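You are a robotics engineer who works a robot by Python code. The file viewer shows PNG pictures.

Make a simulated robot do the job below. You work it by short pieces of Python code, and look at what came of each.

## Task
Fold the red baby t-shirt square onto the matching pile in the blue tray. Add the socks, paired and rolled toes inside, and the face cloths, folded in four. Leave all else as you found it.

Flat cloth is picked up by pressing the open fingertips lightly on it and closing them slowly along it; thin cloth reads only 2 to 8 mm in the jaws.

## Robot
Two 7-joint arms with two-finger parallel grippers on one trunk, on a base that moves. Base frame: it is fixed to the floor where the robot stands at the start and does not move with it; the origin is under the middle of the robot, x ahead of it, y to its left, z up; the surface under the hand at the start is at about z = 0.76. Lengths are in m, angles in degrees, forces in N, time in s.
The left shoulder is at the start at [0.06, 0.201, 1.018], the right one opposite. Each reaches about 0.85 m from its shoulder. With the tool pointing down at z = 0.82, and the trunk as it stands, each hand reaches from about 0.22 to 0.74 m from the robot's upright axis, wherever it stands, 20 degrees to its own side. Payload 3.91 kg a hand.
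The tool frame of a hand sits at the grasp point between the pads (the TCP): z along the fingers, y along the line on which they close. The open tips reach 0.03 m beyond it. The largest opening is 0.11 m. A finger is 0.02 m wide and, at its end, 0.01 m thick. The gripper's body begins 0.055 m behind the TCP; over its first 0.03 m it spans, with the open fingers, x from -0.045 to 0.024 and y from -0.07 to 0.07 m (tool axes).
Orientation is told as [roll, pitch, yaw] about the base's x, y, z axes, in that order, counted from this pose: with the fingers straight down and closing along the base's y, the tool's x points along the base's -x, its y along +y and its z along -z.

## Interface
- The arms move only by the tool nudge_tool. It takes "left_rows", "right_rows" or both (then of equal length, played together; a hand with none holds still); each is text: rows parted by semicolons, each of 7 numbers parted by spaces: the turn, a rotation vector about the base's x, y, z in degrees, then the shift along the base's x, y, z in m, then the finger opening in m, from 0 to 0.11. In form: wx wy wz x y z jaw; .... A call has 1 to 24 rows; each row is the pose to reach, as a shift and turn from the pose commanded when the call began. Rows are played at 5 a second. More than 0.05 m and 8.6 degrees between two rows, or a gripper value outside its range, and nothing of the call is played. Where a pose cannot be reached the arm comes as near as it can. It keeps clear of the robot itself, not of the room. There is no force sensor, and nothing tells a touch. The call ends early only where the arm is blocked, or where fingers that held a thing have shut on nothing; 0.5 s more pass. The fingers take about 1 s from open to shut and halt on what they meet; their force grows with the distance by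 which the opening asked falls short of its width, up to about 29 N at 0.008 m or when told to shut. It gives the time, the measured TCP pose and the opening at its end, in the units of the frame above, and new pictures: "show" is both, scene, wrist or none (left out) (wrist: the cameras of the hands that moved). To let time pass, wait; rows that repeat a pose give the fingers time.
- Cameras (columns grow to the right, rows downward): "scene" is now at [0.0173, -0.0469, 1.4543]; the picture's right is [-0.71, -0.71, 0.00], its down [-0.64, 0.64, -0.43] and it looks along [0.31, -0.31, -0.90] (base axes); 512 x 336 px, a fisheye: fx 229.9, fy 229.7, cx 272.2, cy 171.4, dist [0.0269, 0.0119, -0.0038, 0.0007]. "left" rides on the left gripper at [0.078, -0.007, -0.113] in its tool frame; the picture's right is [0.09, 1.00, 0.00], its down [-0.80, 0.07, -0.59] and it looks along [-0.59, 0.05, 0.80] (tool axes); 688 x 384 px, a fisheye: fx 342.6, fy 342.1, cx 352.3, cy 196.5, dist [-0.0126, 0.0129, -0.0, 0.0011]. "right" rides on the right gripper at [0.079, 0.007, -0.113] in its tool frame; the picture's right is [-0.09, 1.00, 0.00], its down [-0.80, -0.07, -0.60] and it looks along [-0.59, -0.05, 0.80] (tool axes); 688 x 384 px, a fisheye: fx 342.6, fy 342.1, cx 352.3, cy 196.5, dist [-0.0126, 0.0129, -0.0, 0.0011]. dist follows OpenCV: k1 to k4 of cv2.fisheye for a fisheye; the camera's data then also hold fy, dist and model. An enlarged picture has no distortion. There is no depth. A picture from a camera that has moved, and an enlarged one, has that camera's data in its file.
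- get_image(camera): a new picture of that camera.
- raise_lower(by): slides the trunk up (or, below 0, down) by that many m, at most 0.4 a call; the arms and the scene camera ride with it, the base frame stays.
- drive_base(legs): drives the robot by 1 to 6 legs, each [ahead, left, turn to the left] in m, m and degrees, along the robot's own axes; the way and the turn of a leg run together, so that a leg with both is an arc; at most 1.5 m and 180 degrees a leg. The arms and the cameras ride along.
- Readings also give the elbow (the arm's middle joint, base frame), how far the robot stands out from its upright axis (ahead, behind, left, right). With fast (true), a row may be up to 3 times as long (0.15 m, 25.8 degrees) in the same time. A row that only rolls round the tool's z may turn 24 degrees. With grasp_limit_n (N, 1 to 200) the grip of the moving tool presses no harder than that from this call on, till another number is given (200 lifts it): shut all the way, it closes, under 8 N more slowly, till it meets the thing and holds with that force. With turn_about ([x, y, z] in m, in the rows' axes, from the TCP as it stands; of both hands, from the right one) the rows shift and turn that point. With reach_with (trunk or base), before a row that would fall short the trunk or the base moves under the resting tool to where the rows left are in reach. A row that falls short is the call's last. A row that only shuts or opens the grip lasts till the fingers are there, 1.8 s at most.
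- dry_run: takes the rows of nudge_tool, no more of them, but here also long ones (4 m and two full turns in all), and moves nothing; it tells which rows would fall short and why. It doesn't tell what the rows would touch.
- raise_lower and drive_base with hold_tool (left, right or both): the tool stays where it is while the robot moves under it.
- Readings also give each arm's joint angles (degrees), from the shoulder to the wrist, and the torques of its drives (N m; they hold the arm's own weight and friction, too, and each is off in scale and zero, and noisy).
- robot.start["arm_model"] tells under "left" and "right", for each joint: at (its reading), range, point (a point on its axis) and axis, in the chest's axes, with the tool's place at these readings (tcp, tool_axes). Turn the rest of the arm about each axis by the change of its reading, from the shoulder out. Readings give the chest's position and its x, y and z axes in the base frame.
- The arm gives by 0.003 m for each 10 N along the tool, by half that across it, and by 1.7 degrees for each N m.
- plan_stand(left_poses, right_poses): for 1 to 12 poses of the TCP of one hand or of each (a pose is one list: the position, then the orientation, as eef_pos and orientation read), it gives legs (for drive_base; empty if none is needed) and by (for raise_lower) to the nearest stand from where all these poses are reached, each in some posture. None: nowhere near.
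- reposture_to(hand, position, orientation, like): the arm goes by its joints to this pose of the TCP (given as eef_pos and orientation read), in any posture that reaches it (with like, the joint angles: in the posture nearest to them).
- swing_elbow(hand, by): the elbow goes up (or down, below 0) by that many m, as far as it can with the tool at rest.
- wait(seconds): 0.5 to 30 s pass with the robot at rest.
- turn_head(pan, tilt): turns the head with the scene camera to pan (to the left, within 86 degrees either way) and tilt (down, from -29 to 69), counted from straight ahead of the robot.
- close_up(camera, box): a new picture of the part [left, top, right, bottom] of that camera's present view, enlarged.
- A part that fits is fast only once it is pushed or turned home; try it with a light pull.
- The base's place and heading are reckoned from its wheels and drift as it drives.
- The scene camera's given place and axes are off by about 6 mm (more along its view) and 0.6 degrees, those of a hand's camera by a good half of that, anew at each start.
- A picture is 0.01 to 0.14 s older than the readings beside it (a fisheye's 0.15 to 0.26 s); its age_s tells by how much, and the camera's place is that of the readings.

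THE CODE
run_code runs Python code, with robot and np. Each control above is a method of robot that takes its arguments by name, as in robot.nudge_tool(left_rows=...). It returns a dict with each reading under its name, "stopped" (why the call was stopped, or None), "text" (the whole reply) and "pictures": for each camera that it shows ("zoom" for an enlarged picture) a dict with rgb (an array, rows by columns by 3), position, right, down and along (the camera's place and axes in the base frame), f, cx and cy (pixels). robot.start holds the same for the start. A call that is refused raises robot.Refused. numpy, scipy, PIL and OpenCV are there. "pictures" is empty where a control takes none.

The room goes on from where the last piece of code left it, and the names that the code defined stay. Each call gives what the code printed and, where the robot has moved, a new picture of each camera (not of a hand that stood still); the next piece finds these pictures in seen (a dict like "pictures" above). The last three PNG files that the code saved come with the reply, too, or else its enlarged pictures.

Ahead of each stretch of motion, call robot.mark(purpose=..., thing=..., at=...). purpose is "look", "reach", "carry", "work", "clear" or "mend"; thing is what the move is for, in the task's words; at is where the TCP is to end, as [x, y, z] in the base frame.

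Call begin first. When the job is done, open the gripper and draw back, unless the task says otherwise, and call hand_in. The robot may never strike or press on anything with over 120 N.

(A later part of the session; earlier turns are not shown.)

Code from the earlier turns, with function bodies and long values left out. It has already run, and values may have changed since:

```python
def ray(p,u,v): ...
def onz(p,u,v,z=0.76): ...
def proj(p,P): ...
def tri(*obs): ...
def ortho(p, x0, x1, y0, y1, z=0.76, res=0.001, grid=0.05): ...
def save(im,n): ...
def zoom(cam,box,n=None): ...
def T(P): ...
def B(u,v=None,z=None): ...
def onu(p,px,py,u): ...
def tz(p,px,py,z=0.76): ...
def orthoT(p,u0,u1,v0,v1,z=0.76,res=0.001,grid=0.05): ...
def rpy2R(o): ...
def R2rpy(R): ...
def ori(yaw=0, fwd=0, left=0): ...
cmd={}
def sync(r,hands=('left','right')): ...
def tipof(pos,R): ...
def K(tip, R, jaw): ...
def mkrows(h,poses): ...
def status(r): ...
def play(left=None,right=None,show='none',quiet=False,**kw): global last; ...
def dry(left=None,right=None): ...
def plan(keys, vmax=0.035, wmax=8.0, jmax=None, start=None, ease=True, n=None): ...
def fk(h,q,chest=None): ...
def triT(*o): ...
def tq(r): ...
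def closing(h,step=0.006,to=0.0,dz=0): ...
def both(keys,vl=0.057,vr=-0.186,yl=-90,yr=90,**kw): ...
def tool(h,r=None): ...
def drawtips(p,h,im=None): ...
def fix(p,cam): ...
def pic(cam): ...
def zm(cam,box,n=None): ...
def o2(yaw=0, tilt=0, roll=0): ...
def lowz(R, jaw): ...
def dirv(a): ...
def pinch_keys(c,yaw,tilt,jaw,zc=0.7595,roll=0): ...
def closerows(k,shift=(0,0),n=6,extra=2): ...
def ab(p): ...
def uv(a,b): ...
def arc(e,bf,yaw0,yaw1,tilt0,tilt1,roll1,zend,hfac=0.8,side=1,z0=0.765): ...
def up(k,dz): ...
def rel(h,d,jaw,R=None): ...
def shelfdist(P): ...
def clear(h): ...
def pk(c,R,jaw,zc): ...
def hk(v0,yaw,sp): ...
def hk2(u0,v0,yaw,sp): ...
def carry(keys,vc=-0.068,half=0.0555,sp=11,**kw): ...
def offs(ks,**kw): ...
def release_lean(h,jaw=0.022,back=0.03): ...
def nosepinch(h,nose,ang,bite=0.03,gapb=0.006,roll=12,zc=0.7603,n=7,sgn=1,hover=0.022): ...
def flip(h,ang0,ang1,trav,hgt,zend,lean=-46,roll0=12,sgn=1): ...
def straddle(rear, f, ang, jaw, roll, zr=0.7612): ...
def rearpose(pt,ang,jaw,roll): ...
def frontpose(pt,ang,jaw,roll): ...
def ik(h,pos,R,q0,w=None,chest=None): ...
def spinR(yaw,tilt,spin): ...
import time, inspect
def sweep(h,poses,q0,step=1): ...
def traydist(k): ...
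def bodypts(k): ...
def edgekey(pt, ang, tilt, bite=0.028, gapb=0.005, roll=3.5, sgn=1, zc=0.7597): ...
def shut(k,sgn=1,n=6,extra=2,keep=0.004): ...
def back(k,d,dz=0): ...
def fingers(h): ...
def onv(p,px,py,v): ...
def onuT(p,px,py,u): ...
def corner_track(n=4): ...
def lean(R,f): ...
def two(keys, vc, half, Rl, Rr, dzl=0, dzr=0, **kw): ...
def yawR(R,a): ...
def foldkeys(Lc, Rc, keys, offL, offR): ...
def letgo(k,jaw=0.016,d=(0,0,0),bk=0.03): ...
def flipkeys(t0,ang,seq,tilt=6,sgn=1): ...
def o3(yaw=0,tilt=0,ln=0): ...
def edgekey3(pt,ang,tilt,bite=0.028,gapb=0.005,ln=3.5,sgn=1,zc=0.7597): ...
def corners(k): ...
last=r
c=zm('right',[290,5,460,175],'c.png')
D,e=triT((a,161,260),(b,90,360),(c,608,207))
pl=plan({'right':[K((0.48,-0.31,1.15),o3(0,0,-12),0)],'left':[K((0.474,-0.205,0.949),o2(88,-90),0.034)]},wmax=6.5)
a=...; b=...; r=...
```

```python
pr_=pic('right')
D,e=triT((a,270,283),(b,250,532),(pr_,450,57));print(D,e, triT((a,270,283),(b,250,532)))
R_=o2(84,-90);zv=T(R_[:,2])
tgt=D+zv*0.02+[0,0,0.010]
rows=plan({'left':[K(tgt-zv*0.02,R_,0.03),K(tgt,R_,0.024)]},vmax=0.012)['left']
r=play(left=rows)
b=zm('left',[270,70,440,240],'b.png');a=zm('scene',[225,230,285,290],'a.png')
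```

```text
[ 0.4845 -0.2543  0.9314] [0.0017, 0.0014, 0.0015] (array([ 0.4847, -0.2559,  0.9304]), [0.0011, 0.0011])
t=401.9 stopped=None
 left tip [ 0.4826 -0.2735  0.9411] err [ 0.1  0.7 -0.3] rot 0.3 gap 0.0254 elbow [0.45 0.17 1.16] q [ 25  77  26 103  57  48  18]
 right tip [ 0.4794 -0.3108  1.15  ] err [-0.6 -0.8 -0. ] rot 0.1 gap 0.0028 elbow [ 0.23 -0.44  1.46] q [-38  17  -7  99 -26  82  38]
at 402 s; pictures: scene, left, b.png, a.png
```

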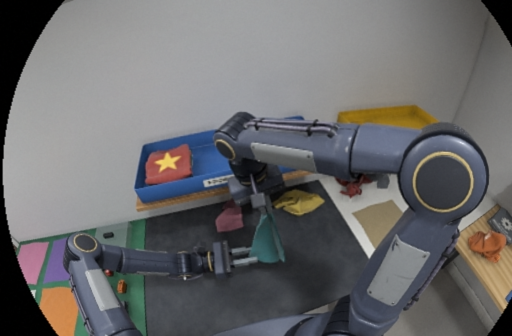

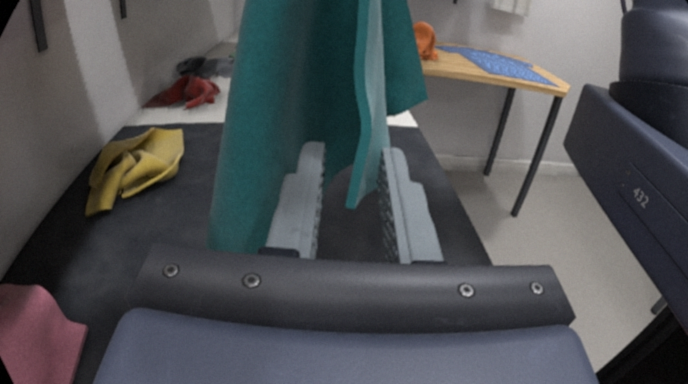

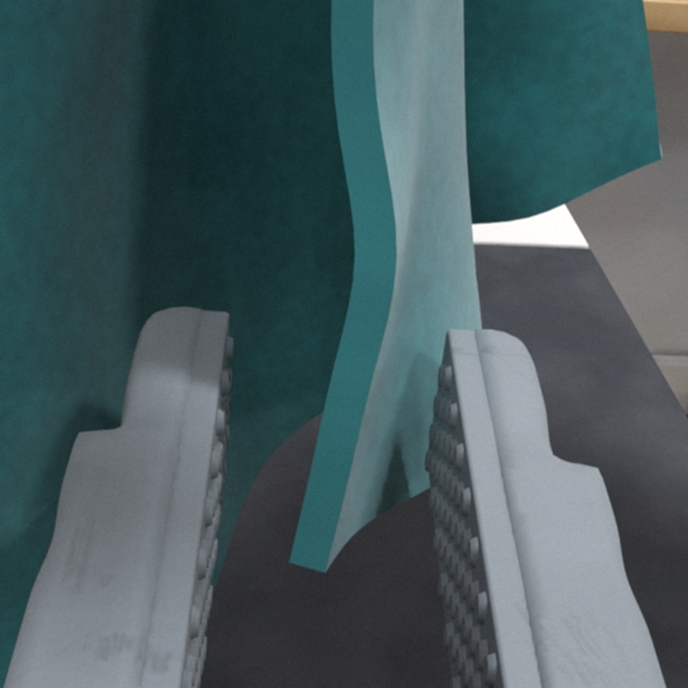

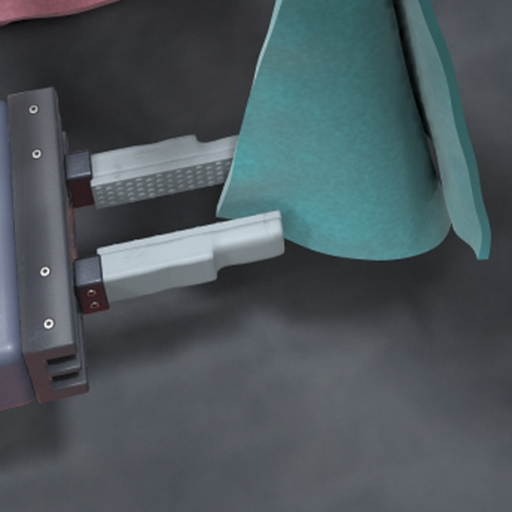

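```python
k=cmd['left'];t1=tipof(*k[:2])
rows=[K(t1-zv*0.0005*i,k[1],j) for i,j in enumerate((0.017,0.010,0.004,0,0))]
r=play(left=rows)
if last['left_finger_gap']>0.002:
    robot.mark(purpose='work',thing='teal face cloth: spread by two corners',at=B(0.42,-0.375,1.03).tolist())
    kl=[K((0.47,-0.225,0.965),o2(87,-68),0),K((0.445,-0.185,1.0),o2(90,-40),0),K((0.42,-0.165,1.008),o2(90,-16),0)]
    kr=[K((0.47,-0.33,1.125),o3(-32,-12,-8),0),K((0.445,-0.36,1.07),o2(-66,-40),0),K((0.42,-0.376,1.02),o2(-90,-68),0)]
    pl=plan({'left':kl,'right':kr},vmax=0.025,wmax=7.5)
    print([round(float(np.linalg.norm(tipof(*l[:2])-tipof(*r_[:2]))),3) for l,r_ in zip(pl['left'],pl['right'])])
    r=dry(**pl)
    if 'every row' in r['text']:
        r=play(**pl);a=zm('scene',[200,215,320,335],'a.png')
```

```text
t=414.6 stopped=None
 left tip [ 0.4825 -0.2717  0.9412] err [-0.   0.4 -0.2] rot 0.1 gap 0.0042 elbow [0.45 0.17 1.17] q [ 24  76  26 103  57  49  19]
 right tip [ 0.4794 -0.3108  1.15  ] err [-0.6 -0.8 -0. ] rot 0.1 gap 0.0028 elbow [ 0.23 -0.44  1.46] q [-38  17  -7  99 -26  82  38]
[0.209, 0.205, 0.2, 0.196, 0.193, 0.189, 0.186, 0.184, 0.183, 0.184, 0.187, 0.19, 0.194, 0.199, 0.204, 0.209, 0.211]
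every row is in reach
t=419.0 stopped=None
 left tip [ 0.4203 -0.1648  1.0082] err [0.2 0.3 0.2] rot 0.3 gap 0.0040 elbow [0.25 0.03 1.46] q [-46  24 -20 124   7  35 111]
 right tip [ 0.4195 -0.3771  1.0201] err [-0.7 -1.1  0.2] rot 0.4 gap 0.0028 elbow [ 0.31 -0.53  1.4 ] q [ 17  30 -26 117  45  81  20]
at 419 s; pictures: scene, right, left, a.png
```

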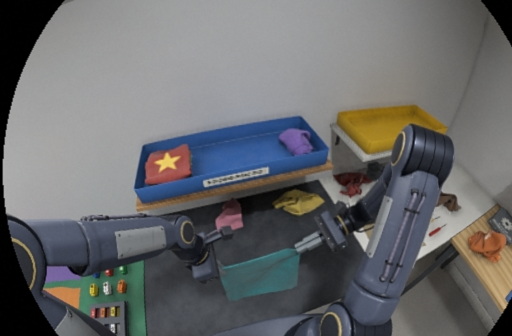

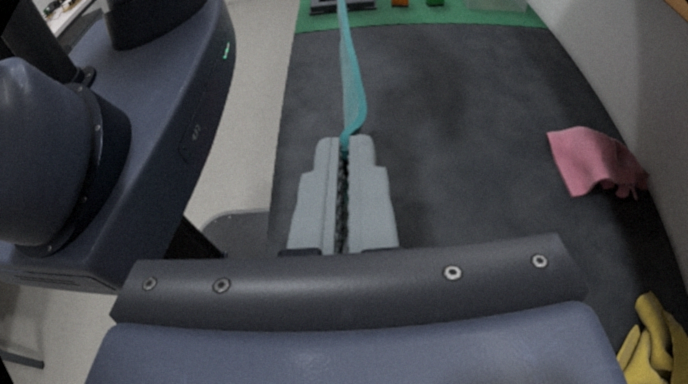

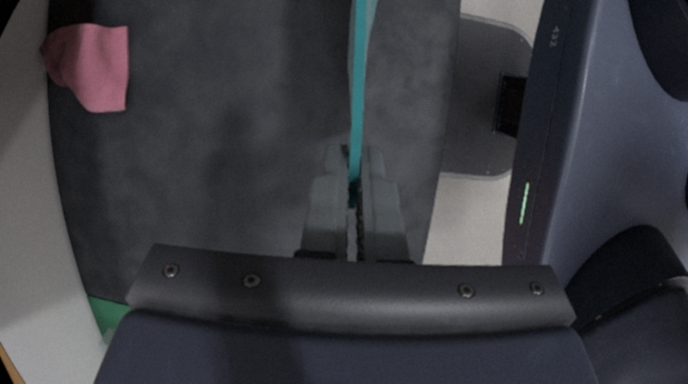

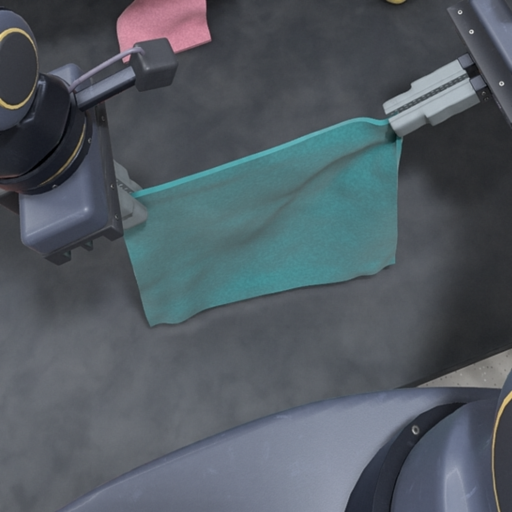

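```python
robot.mark(purpose='work',thing='teal face cloth: lay down and fold in half',at=B(0.585,-0.375,0.90).tolist())
ks=[(0.438,1.0,3),(0.49,0.97,8),(0.548,0.922,15),(0.585,0.878,22)]
pl=two(ks,-0.2705,0.1055,o2(90,-16),[o2(-90,-68)]*4,dzl=-0.011,dzr=0,vmax=0.018)
r=dry(**pl)
if 'every row' in r['text']:
    r=play(**pl);print(clear('left'),clear('right'))
    a=zm('scene',[195,205,310,320],'a.png')
```

```text
every row is in reach
t=422.5 stopped=None
 left tip [ 0.5842 -0.1653  0.8668] err [-0.8 -0.3 -0.2] rot 0.2 gap 0.0040 elbow [ 0.41 -0.01  1.36] q [-23  54 -10 111   8  -4  94]
 right tip [ 0.5848 -0.3771  0.8781] err [-0.2 -1.1 -0. ] rot 0.2 gap 0.0028 elbow [ 0.43 -0.55  1.24] q [ 24  62 -14  84  60  76   2]
0.13 0.122
at 423 s; pictures: scene, right, left, a.png
```

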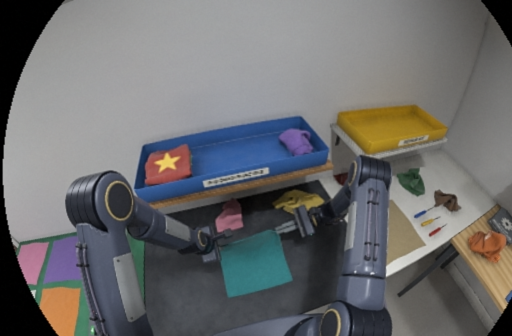

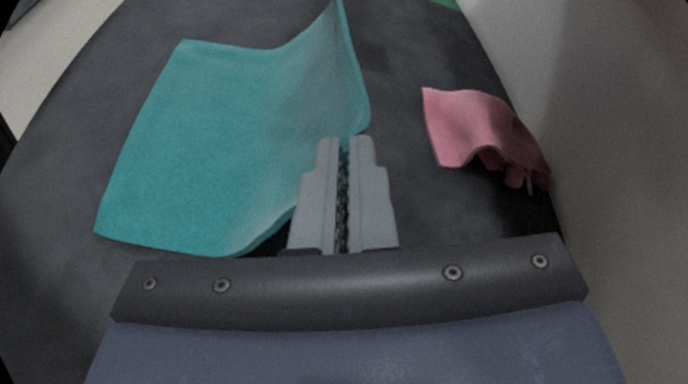

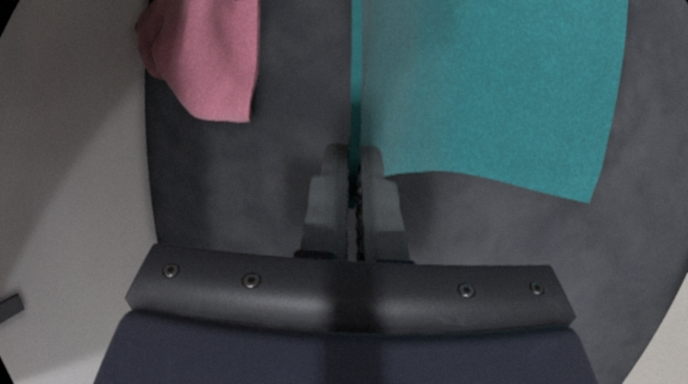

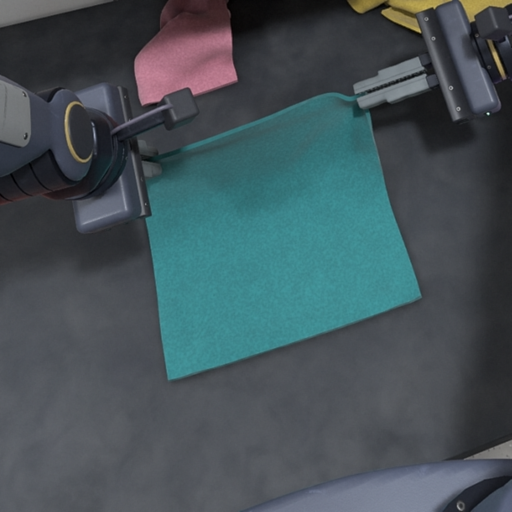

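```python
pl_=pic('left');pr_=pic('right')
print('L',tz(a,168,379,.764),tz(pl_,591,202,.764),tz(pr_,183,41,.764),'R',tz(a,422,296,.764),tz(pr_,94,231,.764))
b=zm('left',[305,120,405,220],'b.png');c=zm('right',[295,90,395,190],'c.png')
```

```text
L [ 0.4311 -0.1435  0.764 ] [ 0.4304 -0.1455  0.764 ] [ 0.4272 -0.1451  0.764 ] R [ 0.4254 -0.3916  0.764 ] [ 0.4213 -0.3876  0.764 ]
at 423 s; pictures: b.png, c.png
```

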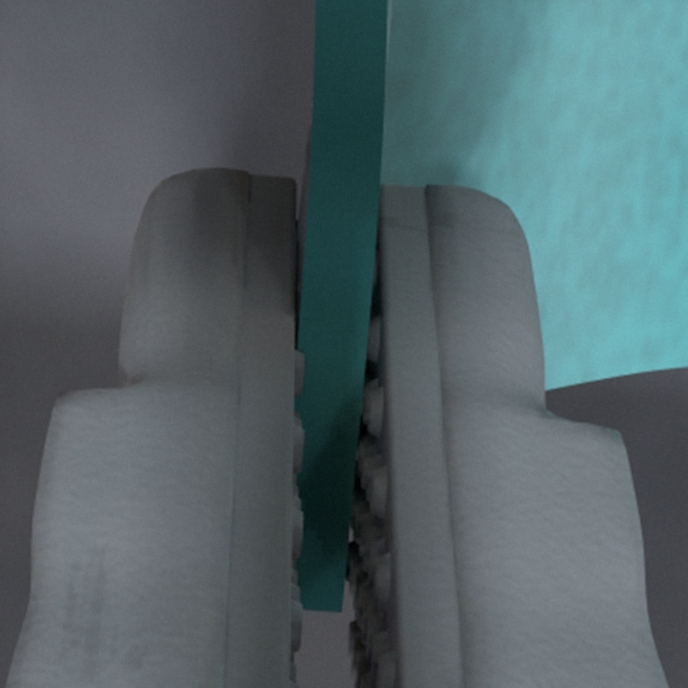

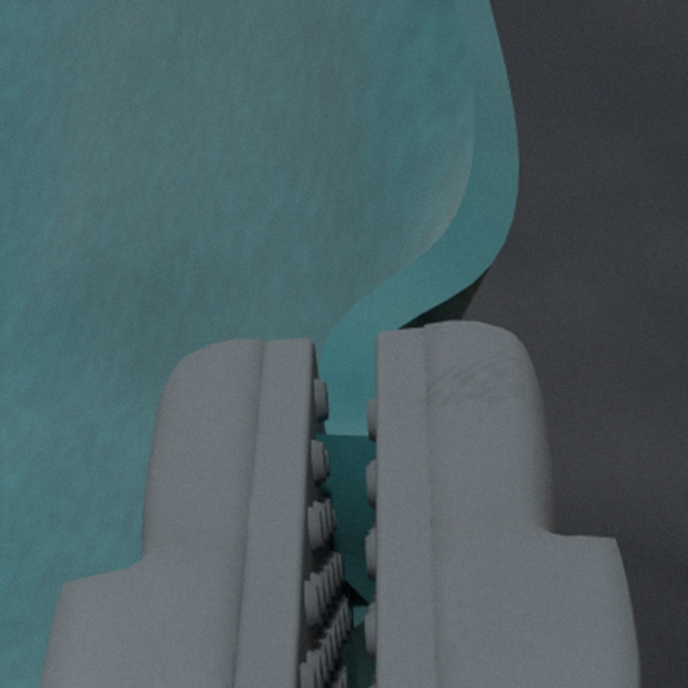

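```python
FK=[(0.112,0.10,28,o2(90,-16),o2(-90,-66)),(0.076,0.076,32,o2(90,-15),o2(-90,-60)),(0.048,0.05,32,o2(90,-14),o2(-90,-54))]
Lc,Rc=(0.430,-0.1445),(0.4235,-0.3905)
ks=foldkeys(Lc,Rc,FK,(0.018,0.018),(0.005,0.010))
for h in ks: print([(tipof(*k[:2]).round(3).tolist(),round(float(bodypts(k)[:,2].min()),3)) for k in ks[h]])
pl=plan(ks,vmax=0.014);r=dry(**pl)
if 'every row' in r['text']:
    r=play(**pl)
    a=zm('scene',[200,225,305,330],'a.png');b=zm('left',[200,0,520,260],'b.png');c=zm('right',[180,0,500,260],'c.png')
```

```text
[([0.541, -0.165, 0.86], 0.889), ([0.505, -0.165, 0.836], 0.859), ([0.478, -0.164, 0.81], 0.834)]
[([0.534, -0.388, 0.867], 0.829), ([0.497, -0.387, 0.842], 0.807), ([0.467, -0.387, 0.814], 0.788)]
every row is in reach
t=425.4 stopped=None
 left tip [ 0.4766 -0.1653  0.8107] err [-0.9 -1.4  0.1] rot 0.4 gap 0.0040 elbow [ 0.43 -0.08  1.31] q [-28  68  -8 131  10 -46  97]
 right tip [ 0.4664 -0.3847  0.8142] err [-0.6  1.8  0.1] rot 0.6 gap 0.0028 elbow [ 0.39 -0.6   1.24] q [ 35  60 -13 112  72  56 -41]
at 425 s; pictures: scene, right, left, a.png, b.png, c.png
```

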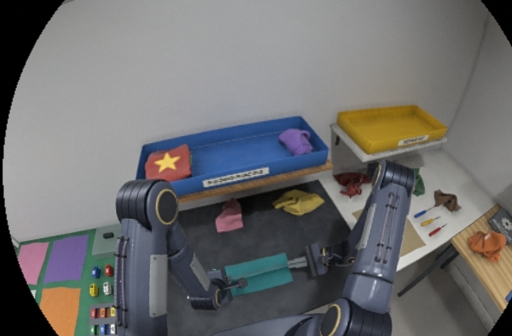

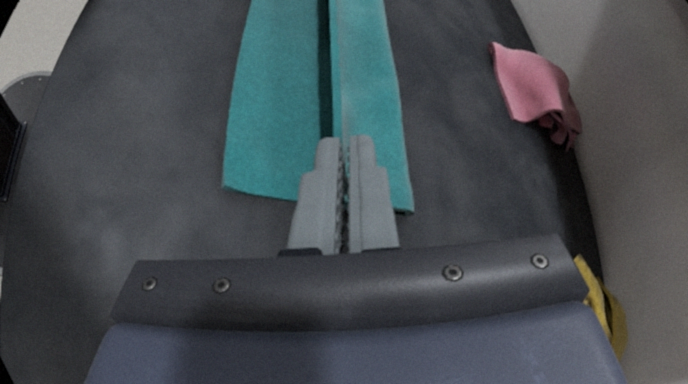

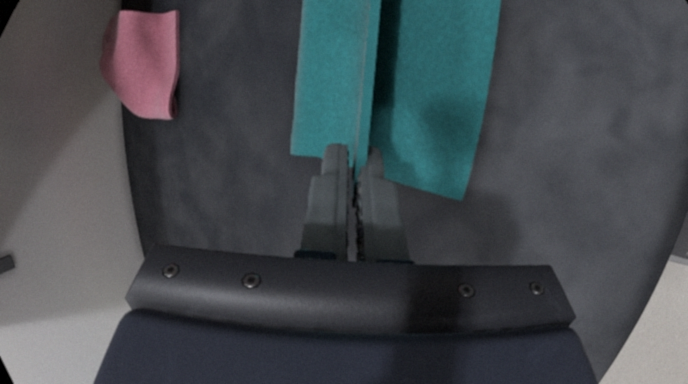

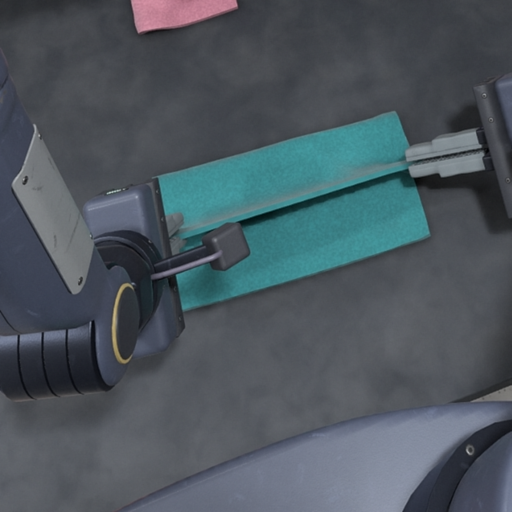

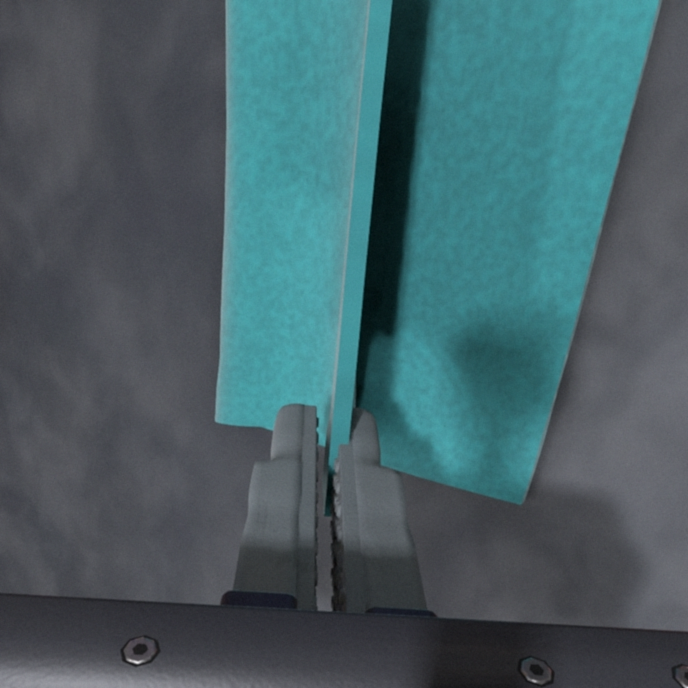

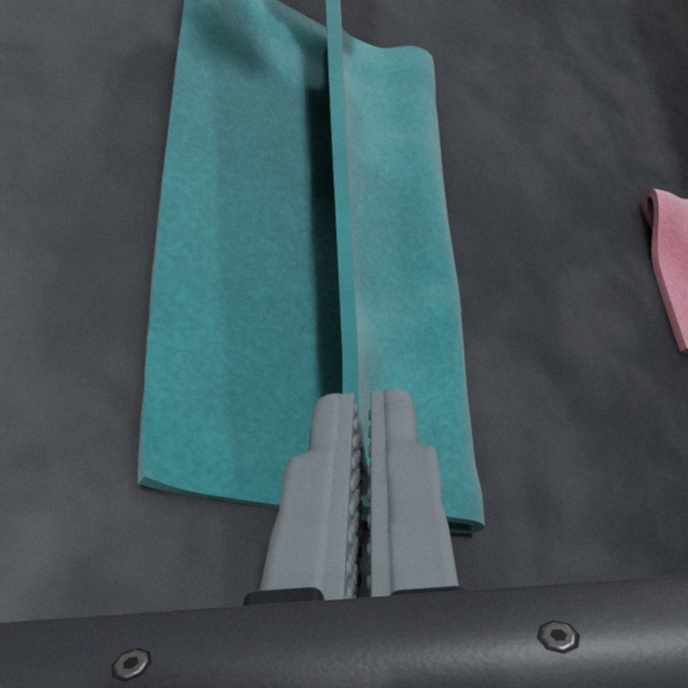

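```python
Lc=tz(b,522,502,.764);Lf=tz(b,216,421,.767);Rc=tz(c,143,477,.764);Rf=tz(c,484,527,.766)
print(Lc,Lf,np.linalg.norm(Lc-Lf),'\n',Rc,Rf,np.linalg.norm(Rc-Rf))
s1,s2=tz(a,430,235,.764),tz(a,395,111,.768);print(s1,s2,np.linalg.norm(s1-s2))
print('mid',tz(a,300,275,.764),tz(a,280,145,.768),'left via right cam',tz(c,434,55,.767))
```

```text
[ 0.4315 -0.1456  0.764 ] [ 0.5528 -0.1502  0.767 ] 0.12144824576875247 
 [ 0.4168 -0.3882  0.764 ] [ 0.5432 -0.3975  0.766 ] 0.1267869954014319
[ 0.4216 -0.3906  0.764 ] [ 0.5453 -0.402   0.768 ] 0.12431069664921544
mid [ 0.4266 -0.2653  0.764 ] [ 0.5476 -0.279   0.768 ] left via right cam [ 0.552  -0.1387  0.767 ]
at 425 s; pictures: none, as the robot has not moved
```

```python
Lc,Rc=(0.4312,-0.1452),(0.419,-0.3895)
ks=foldkeys(Lc,Rc,[(0.033,0.033,36,o2(90,-13),o2(-90,-46)),(0.023,0.017,36,o2(90,-12),o2(-90,-36))],(0.017,0.018),(0.009,0.009))
for h in ks: print([(tipof(*k[:2]).round(3).tolist(),round(float(bodypts(k)[:,2].min()),3)) for k in ks[h]])
pl=plan(ks,vmax=0.009,wmax=6,ease=False)
pl['left']+=letgo(pl['left'][-1],d=(0,0.006,0));pl['right']+=letgo(pl['right'][-1],d=(0,-0.008,0))
r=dry(**pl)
if 'every row' in r['text']:
    r=play(**pl)
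    a=zm('scene',[200,225,305,330],'a.png');b=zm('left',[200,0,520,260],'b.png');c=zm('right',[180,0,500,260],'c.png')
```

```text
[([0.463, -0.164, 0.794], 0.811), ([0.453, -0.163, 0.778], 0.796)]
[([0.446, -0.382, 0.796], 0.776), ([0.435, -0.381, 0.779], 0.772)]
left hand would fall short: row 11, 12 (row 11: the arm would meet the robot's body; short by 0.004 m and 0.0 degrees; the last pose is in reach with the trunk moved by -0.05 m; with reach_with the robot looks for a place from which the rows are in reach)
at 425 s; pictures: scene
```

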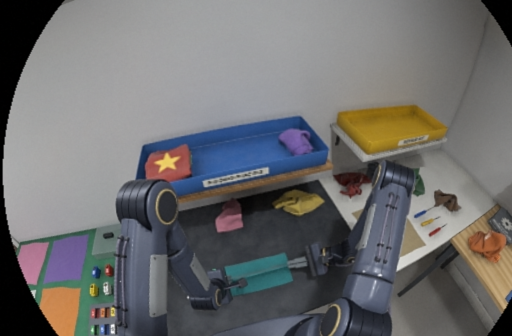

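```python
kl=foldkeys(Lc,Rc,[(0.033,0.033,31,o2(90,-16),o2(-90,-46)),(0.023,0.017,29,o2(90,-17),o2(-90,-36))],(0.018,0.018),(0.009,0.009))
ks['left']=kl['left']
pl=plan(ks,vmax=0.009,wmax=6,ease=False)
pl['left']+=letgo(pl['left'][-1],d=(0.003,0.014,0),bk=0.028);pl['right']+=letgo(pl['right'][-1],d=(0,-0.008,0))
r=dry(**pl)
if 'every row' in r['text']:
    r=play(**pl)
    a=zm('scene',[200,225,305,330],'a.png');b=zm('left',[200,0,520,260],'b.png');c=zm('right',[180,0,500,260],'c.png')
```

```text
every row is in reach
t=429.0 stopped=None
 left tip [ 0.4492 -0.141   0.804 ] err [0.2 0.7 0.2] rot 0.3 gap 0.0200 elbow [ 0.45 -0.05  1.29] q [-21  69  -9 135   0 -49  98]
 right tip [ 0.4238 -0.4072  0.8017] err [-0.6 -0.8 -0.3] rot 0.2 gap 0.0200 elbow [ 0.36 -0.63  1.25] q [ 43  56 -11 128 101  46 -77]
at 429 s; pictures: scene, right, left, a.png, b.png, c.png
```

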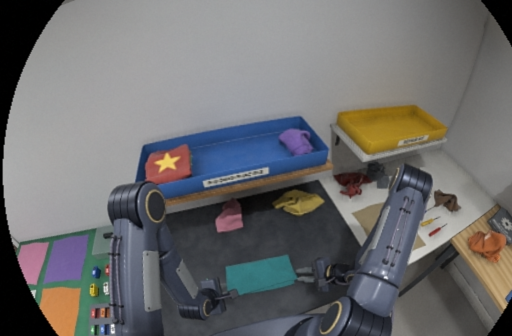

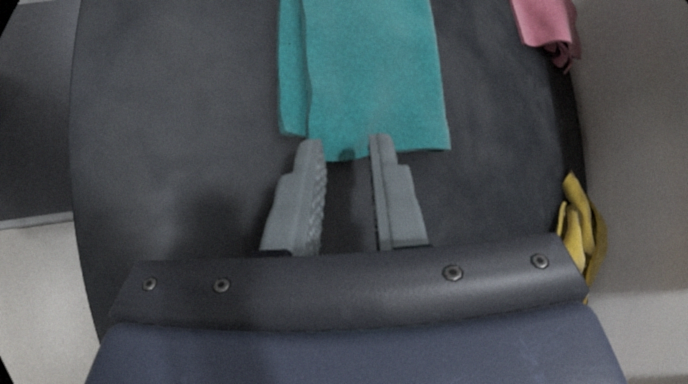

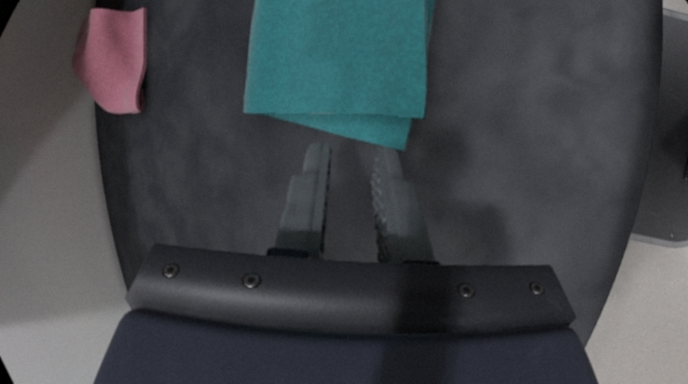

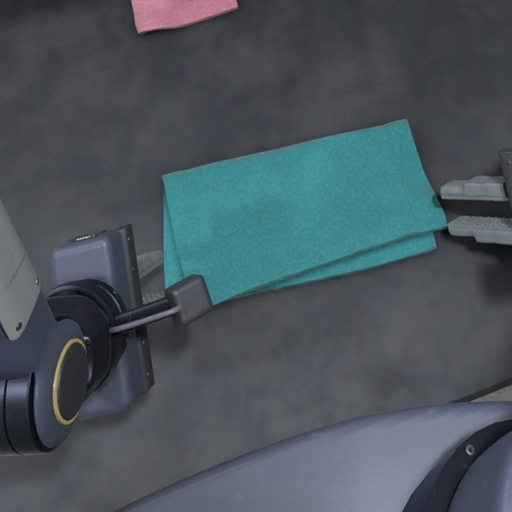

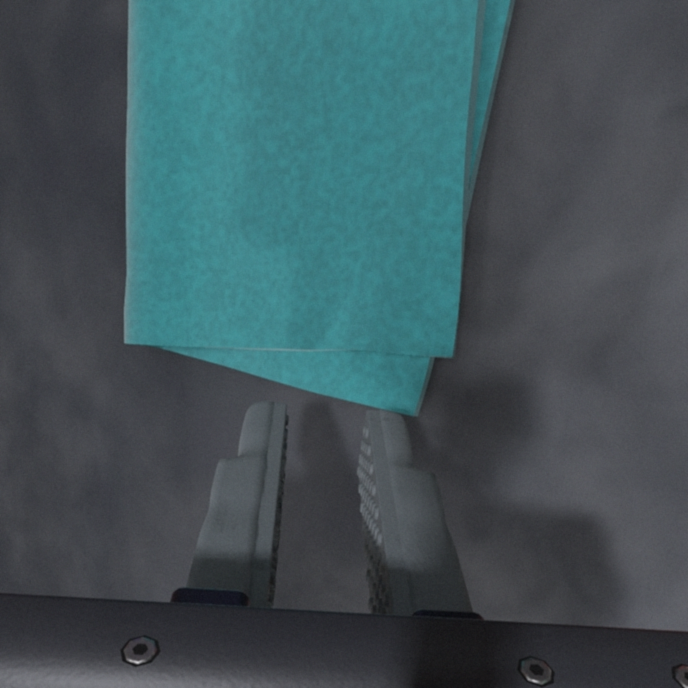

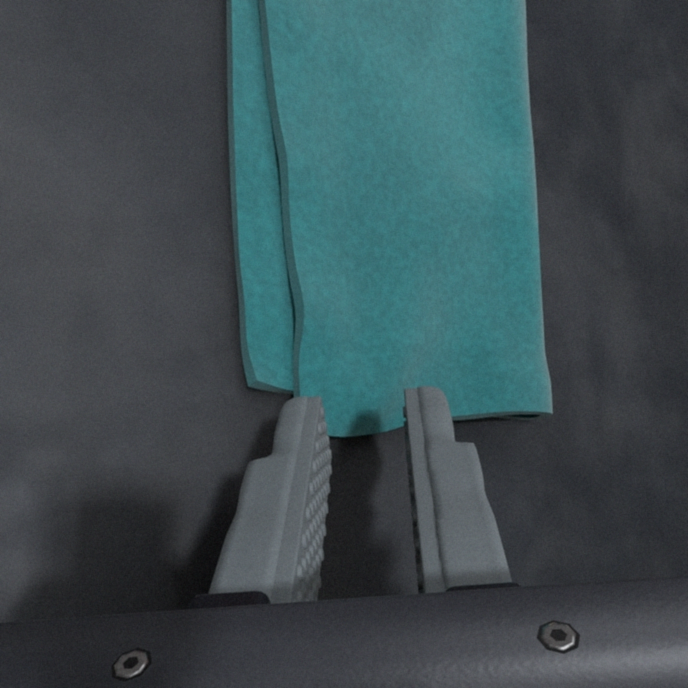

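```python
for n,p_,pp,z in (('Lb',b,(416,412),.764),('Lt',b,(448,356),.7675),('Lf',b,(125,343),.767),('Rb',c,(252,379),.764),('Rf',c,(552,412),.766),('Rt s',a,(447,227),.768),('Rb s',a,(437,248),.764),('Rf s',a,(406,120),.768),('Lf s',a,(163,175),.768),('midf',a,(285,149),.768),('mid b',a,(330,277),.764),('mid t',a,(330,263),.768)): print(n,tz(p_,*pp,z).round(4))
```

```text
Lb [ 0.438  -0.1455  0.764 ]
Lt [ 0.4285 -0.1638  0.7675]
Lf [ 0.5589 -0.1592  0.767 ]
Rb [ 0.4087 -0.3879  0.764 ]
Rf [ 0.5428 -0.4032  0.766 ]
Rt s [ 0.4223 -0.408   0.768 ]
Rb s [ 0.4093 -0.3927  0.764 ]
Rf s [ 0.5332 -0.4097  0.768 ]
Lf s [ 0.5551 -0.1619  0.768 ]
midf [ 0.5427 -0.2829  0.768 ]
mid b [ 0.4169 -0.2908  0.764 ]
mid t [ 0.4268 -0.294   0.768 ]
at 429 s; pictures: none, as the robot has not moved
```

```python
kE=edgekey3((0.488,-0.1515),-95.5,10,bite=0.034,gapb=0.005,ln=7,sgn=-1);print(corners(kE))
robot.mark(purpose='reach',thing='teal face cloth, short end',at=kE[0].tolist())
pl=plan({'right':[K((0.45,-0.37,0.835),lean(o2(-65,-22),22),0.026),K((0.48,-0.24,0.83),o3(-20,8,0),0.036),up(kE,0.018)],
         'left':[K((0.46,-0.07,0.85),lean(o2(90,-32),16),0.025),K((0.47,0.03,0.89),o2(90,-55),0.03),K((0.47,0.06,0.90),o2(90,-62),0.032)]},vmax=[0.028,0.032,0.022])
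r=dry(**pl)
if 'every row' in r['text']:
    r=play(**pl);c=zm('right',[100,0,480,280],'c.png');print(fingers('right'))
```

```text
[[0.4847, -0.1856, 0.7652], [0.4885, -0.1467, 0.7604]]
every row is in reach
t=433.4 stopped=None
 left tip [0.4697 0.0599 0.8997] err [-0.3 -0.1 -0.3] rot 0.2 gap 0.0310 elbow [0.19 0.36 1.12] q [ 84  74  68 100 -31  66  80]
 right tip [ 0.4961 -0.1676  0.7827] err [-0.2 -0.7  0.1] rot 0.2 gap 0.0390 elbow [ 0.41 -0.24  1.3 ] q [-38  72  -6 102 123 -26 -86]
[array([ 0.4844, -0.1861,  0.7834]), array([ 0.4882, -0.1476,  0.7786])]
at 433 s; pictures: scene, right, left, c.png
```

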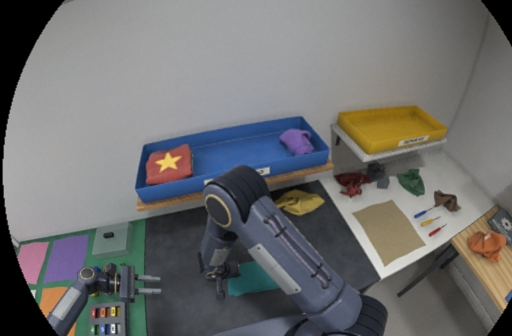

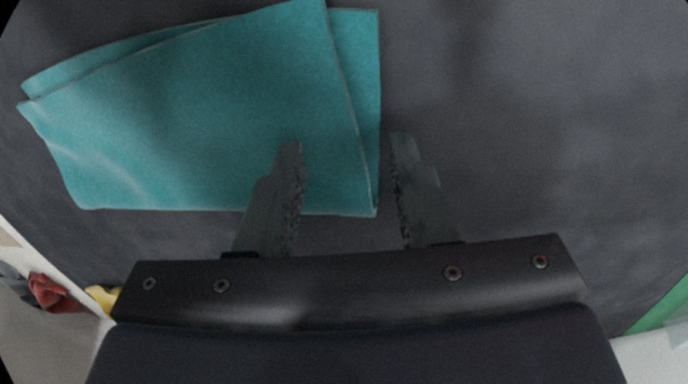

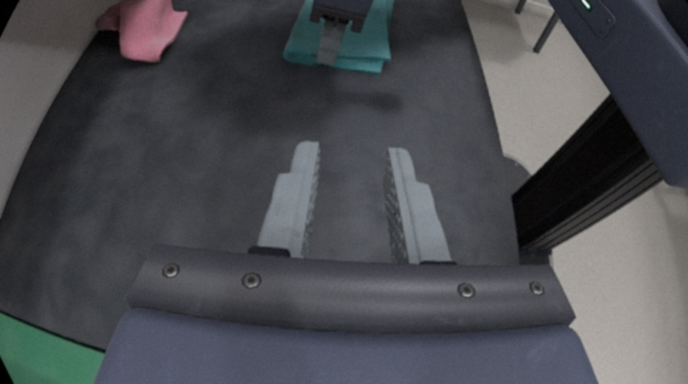

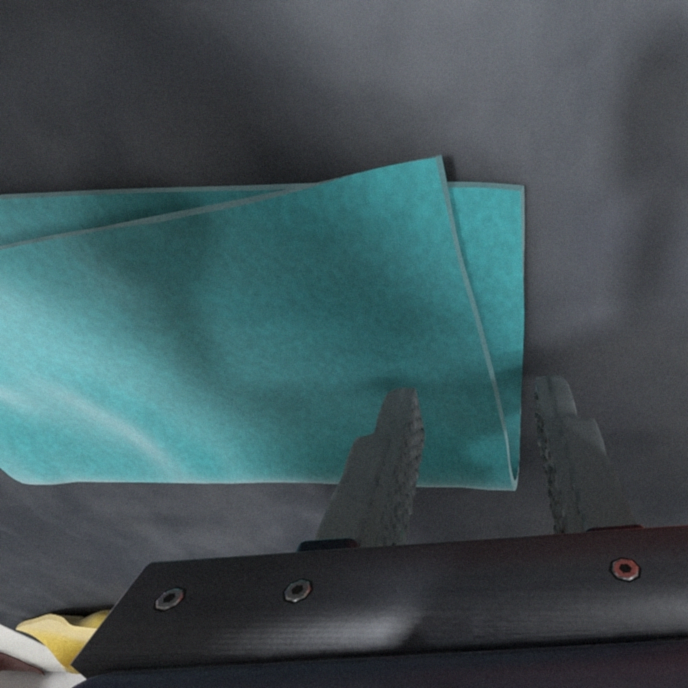

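```python
E=np.array([tz(c,*p_,.764) for p_ in ((524,187),(523,300),(521,400),(518,480))]);print(E.round(4))
Et=np.array([tz(c,*p_,.768) for p_ in ((438,157),(465,285),(490,380))]);print(Et.round(4))
vE=np.interp(0.492,E[:,0],E[:,1])
kE=edgekey3((0.485,vE+0.0005),-95.5,10,bite=0.035,gapb=0.004,ln=7,sgn=-1);print(corners(kE))
r=play(right=plan({'right':[up(kE,0.008),kE]},vmax=[0.009,0.005],ease=False)['right']+shut(kE,sgn=-1,keep=0.006))
b=zm('right',[220,0,480,240],'b.png')
```

```text
[[ 0.4354 -0.1444  0.764 ]
 [ 0.4683 -0.1488  0.764 ]
 [ 0.51   -0.1547  0.764 ]
 [ 0.558  -0.1622  0.764 ]]
[[ 0.4238 -0.1656  0.768 ]
 [ 0.4589 -0.166   0.768 ]
 [ 0.4963 -0.1645  0.768 ]]
[[0.4816, -0.1867, 0.7652], [0.4854, -0.1479, 0.7604]]
t=435.8 stopped=None
 left tip [0.4695 0.0604 0.8998] err [-0.6  0.4 -0.2] rot 0.2 gap 0.0310 elbow [0.19 0.36 1.12] q [ 85  74  68 100 -31  66  80]
 right tip [ 0.4911 -0.1815  0.7674] err [-0.8 -0.2  1.3] rot 0.3 gap 0.0086 elbow [ 0.41 -0.23  1.3 ] q [-38  74  -9 104 119 -22 -82]
at 436 s; pictures: scene, right, b.png
```

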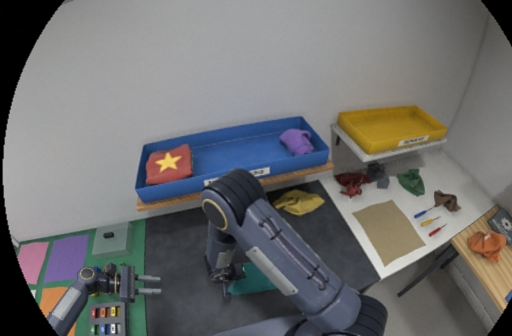

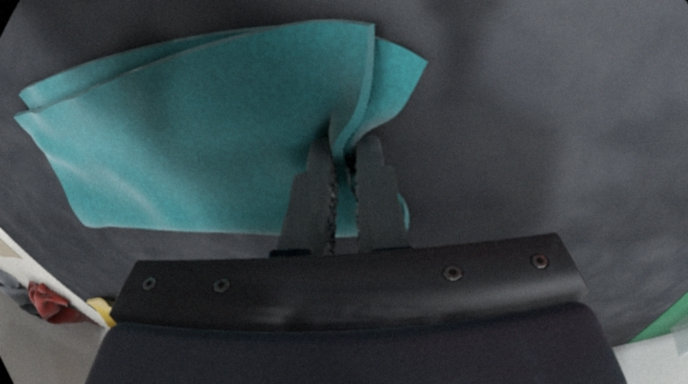

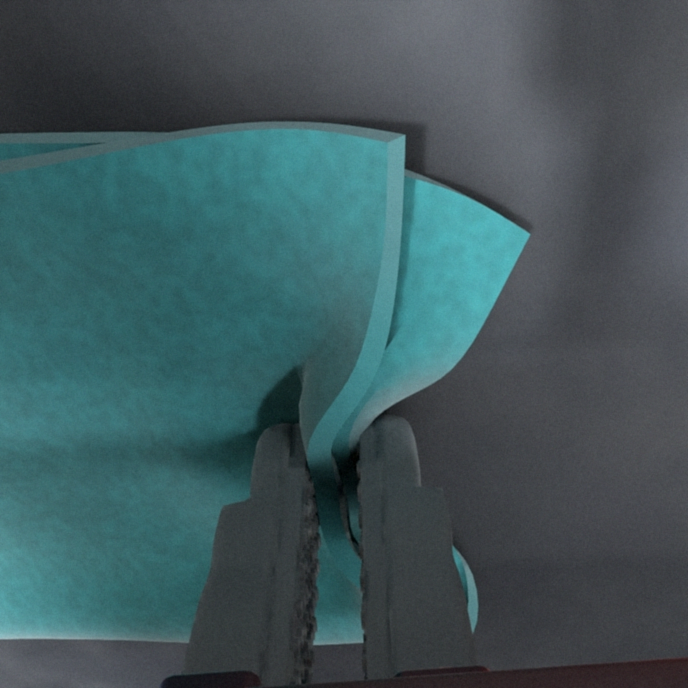

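```python
robot.mark(purpose='work',thing='teal face cloth: fold in four',at=B(0.47,-0.39,0.81).tolist())
t0=tipof(*cmd['right'][:2])
def flipkeys(t0,ang,seq,tilt=10,sgn=-1):
    return [K((*(t0[:2]+s*dirv(ang)[:2]),0.7605+h),o3(ang-90*sgn,tilt,ro*sgn),0) for s,h,ro in seq]
ks=flipkeys(t0,-94.4,[(0.008,0.028,0),(0.038,0.064,-12),(0.085,0.088,-26),(0.13,0.072,-42),(0.162,0.048,-53)])
pl=plan({'right':ks},vmax=0.015);r=dry(**pl)
if 'every row' in r['text']:
    r=play(**pl)
    c=zm('right',[170,0,540,270],'c.png');a=zm('scene',[235,240,305,310],'a.png')
```

```text
every row is in reach
t=440.3 stopped=None
 left tip [0.4695 0.0601 0.9   ] err [-0.6  0.   0. ] rot 0.2 gap 0.0310 elbow [0.19 0.36 1.12] q [ 85  74  68 100 -31  66  80]
 right tip [ 0.479  -0.3439  0.8087] err [-0.5 -0.9  0.2] rot 0.2 gap 0.0076 elbow [ 0.46 -0.48  1.25] q [   9   65  -33  113   87   64 -101]
at 440 s; pictures: scene, right, c.png, a.png
```

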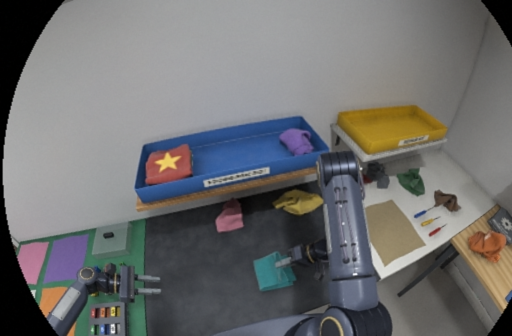

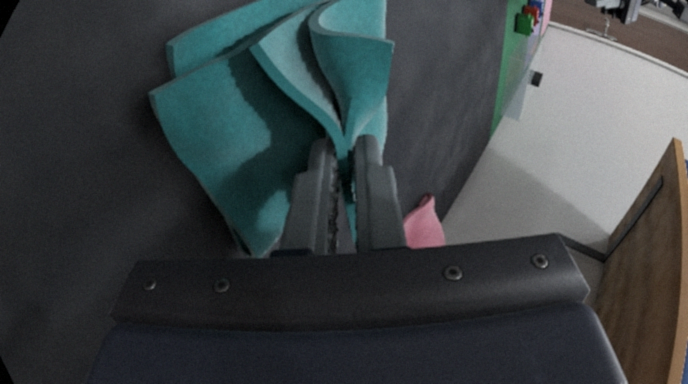

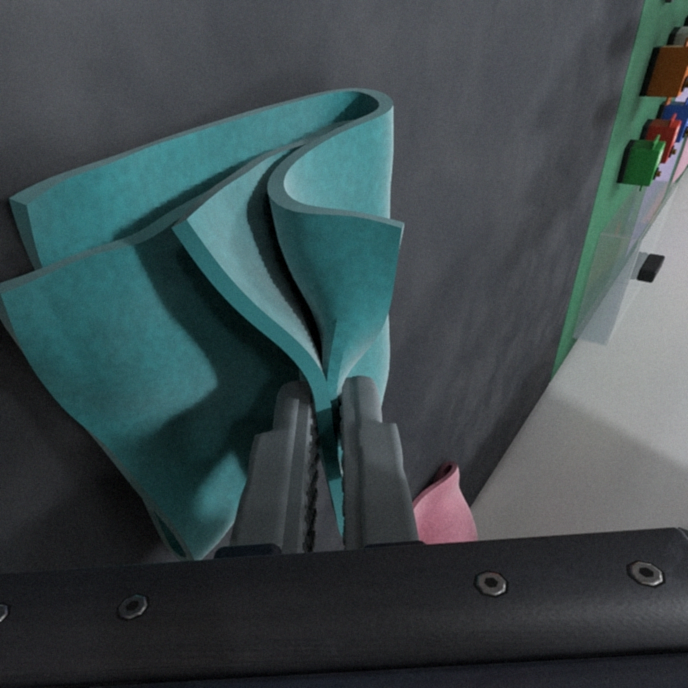

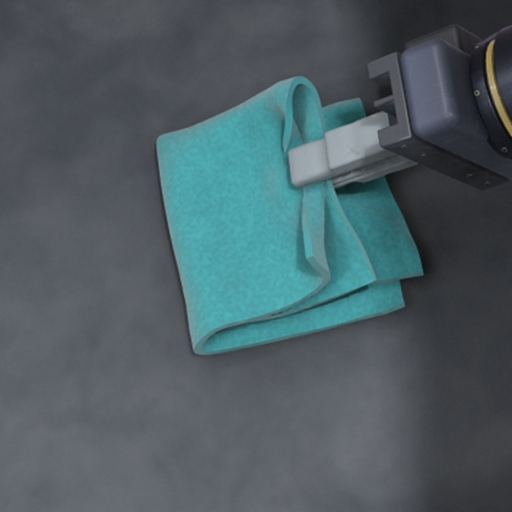

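```python
P={n:tz(a,*p_,z) for n,p_,z in (('Rb',(404,305),.764),('Rt',(423,273),.768),('Rf',(360,99),.769),('nose n',(193,347),.772),('nose f',(157,142),.774))}
for n in P: print(n,P[n].round(4))
print(np.linalg.norm(P['Rb']-P['nose n']),np.linalg.norm(P['Rf']-P['nose f']))
pr_=pic('right');print(tz(pr_,168,45,.764),tz(pr_,150,96,.768))
```

```text
Rb [ 0.4088 -0.3846  0.764 ]
Rt [ 0.4204 -0.4012  0.768 ]
Rf [ 0.5324 -0.4044  0.769 ]
nose n [ 0.4229 -0.261   0.772 ]
nose f [ 0.5434 -0.2717  0.774 ]
0.12459798161901994 0.1332763169924936
[ 0.4059 -0.3826  0.764 ] [ 0.418  -0.3994  0.768 ]
at 440 s; pictures: none, as the robot has not moved
```

```python
ks=[K((0.476,-0.360,0.798),o3(-4.4,10,56),0),K((0.475,-0.372,0.790),o3(-4.4,10,58),0)]
print([round(float(bodypts(k)[:,2].min()),3) for k in ks])
rows=plan({'right':ks},vmax=0.008,wmax=5,ease=False)['right']
rows+=letgo(rows[-1],jaw=0.02)[:2];t1=tipof(*rows[-1][:2])
rows+=plan({'right':[K(t1+[0,-0.008,0.014],o3(-4.4,10,52),0.02),K(t1+[-0.008,-0.018,0.04],o3(-4.4,10,32),0.032),K(t1+[-0.014,-0.016,0.035],o3(-4.4,10,19),0.044)]},start={'right':rows[-1]},vmax=[0.007,0.014,0.014],ease=False)['right']
r=dry(right=rows)
if 'every row' in r['text']:
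    r=play(right=rows)
    c=zm('right',[230,0,600,270],'c.png');a=zm('scene',[240,240,310,310],'a.png')
```

```text
[0.784, 0.773]
every row is in reach
t=443.6 stopped=None
 left tip [0.4696 0.0605 0.8998] err [-0.5  0.4 -0.2] rot 0.2 gap 0.0310 elbow [0.19 0.36 1.12] q [ 85  74  68 100 -31  66  80]
 right tip [ 0.4615 -0.3843  0.8318] err [ 0.2 -0.4  0.1] rot 0.2 gap 0.0436 elbow [ 0.41 -0.38  1.35] q [ -17   54  -44  128  100   34 -103]
at 444 s; pictures: scene, right, c.png, a.png
```

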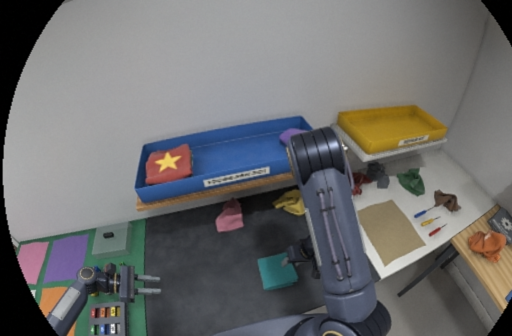

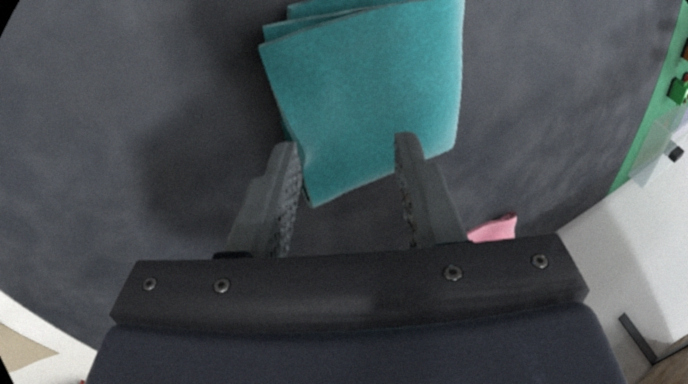

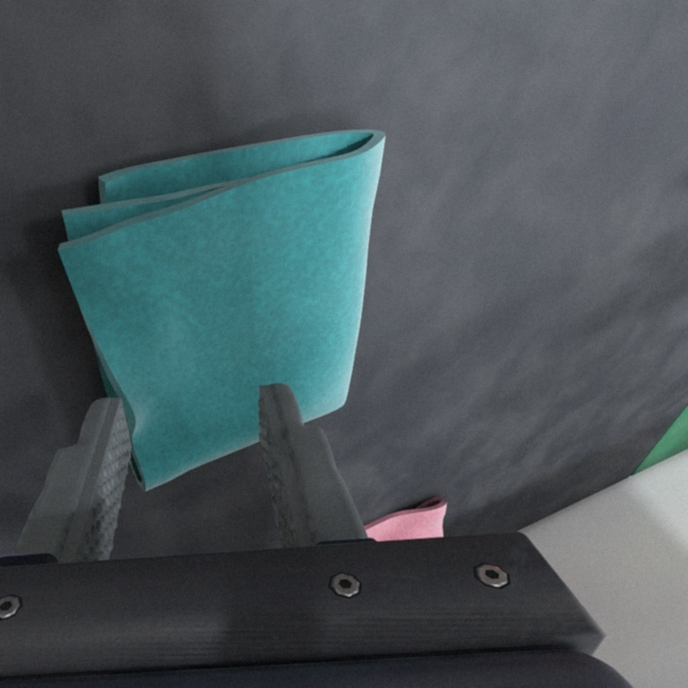

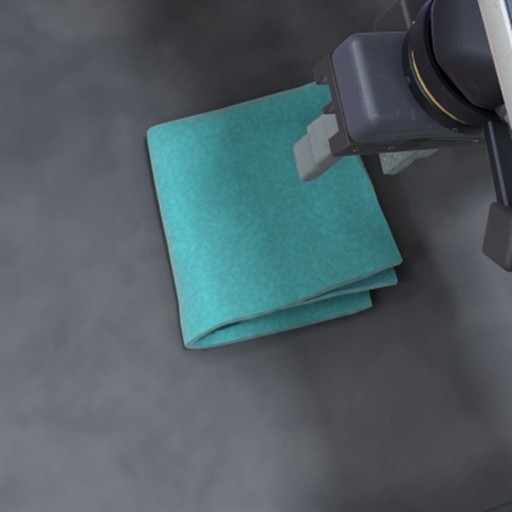

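```python
for n,pc,pa in (('1',(100,180),(372,304)),('2',(62,212),(397,281)),('4',(58,248),(402,262)),('nose n',(384,137),(185,345))):
    X,e=triT((c,*pc),(a,*pa));print(n,X.round(4),e)
for n,p_,z in (('1',(104,182),.764),('2',(62,212),.769),('4',(58,248),.777),('4 mid',(100,360),.777),('4 far',(146,491),.781),('2 mid',(95,368),.768),('nose n',(386,140),.772),('nose f',(347,402),.774)): print(n,tz(c,*p_,z).round(4))
b=zm('left',[250,0,400,70],'b.png')
```

```text
1 [ 0.4054 -0.385   0.7676] [0.0021, 0.0021]
2 [ 0.4087 -0.4014  0.7784] [0.0024, 0.0024]
4 [ 0.4171 -0.4072  0.7817] [0.0018, 0.0018]
nose n [ 0.4174 -0.275   0.7705] [0.002, 0.002]
1 [ 0.405  -0.3839  0.764 ]
2 [ 0.4088 -0.4014  0.769 ]
4 [ 0.4167 -0.4071  0.777 ]
4 mid [ 0.4628 -0.4071  0.777 ]
4 far [ 0.5437 -0.4088  0.781 ]
2 mid [ 0.4711 -0.4104  0.768 ]
nose n [ 0.4161 -0.2755  0.772 ]
nose f [ 0.5411 -0.2838  0.774 ]
at 444 s; pictures: b.png
```

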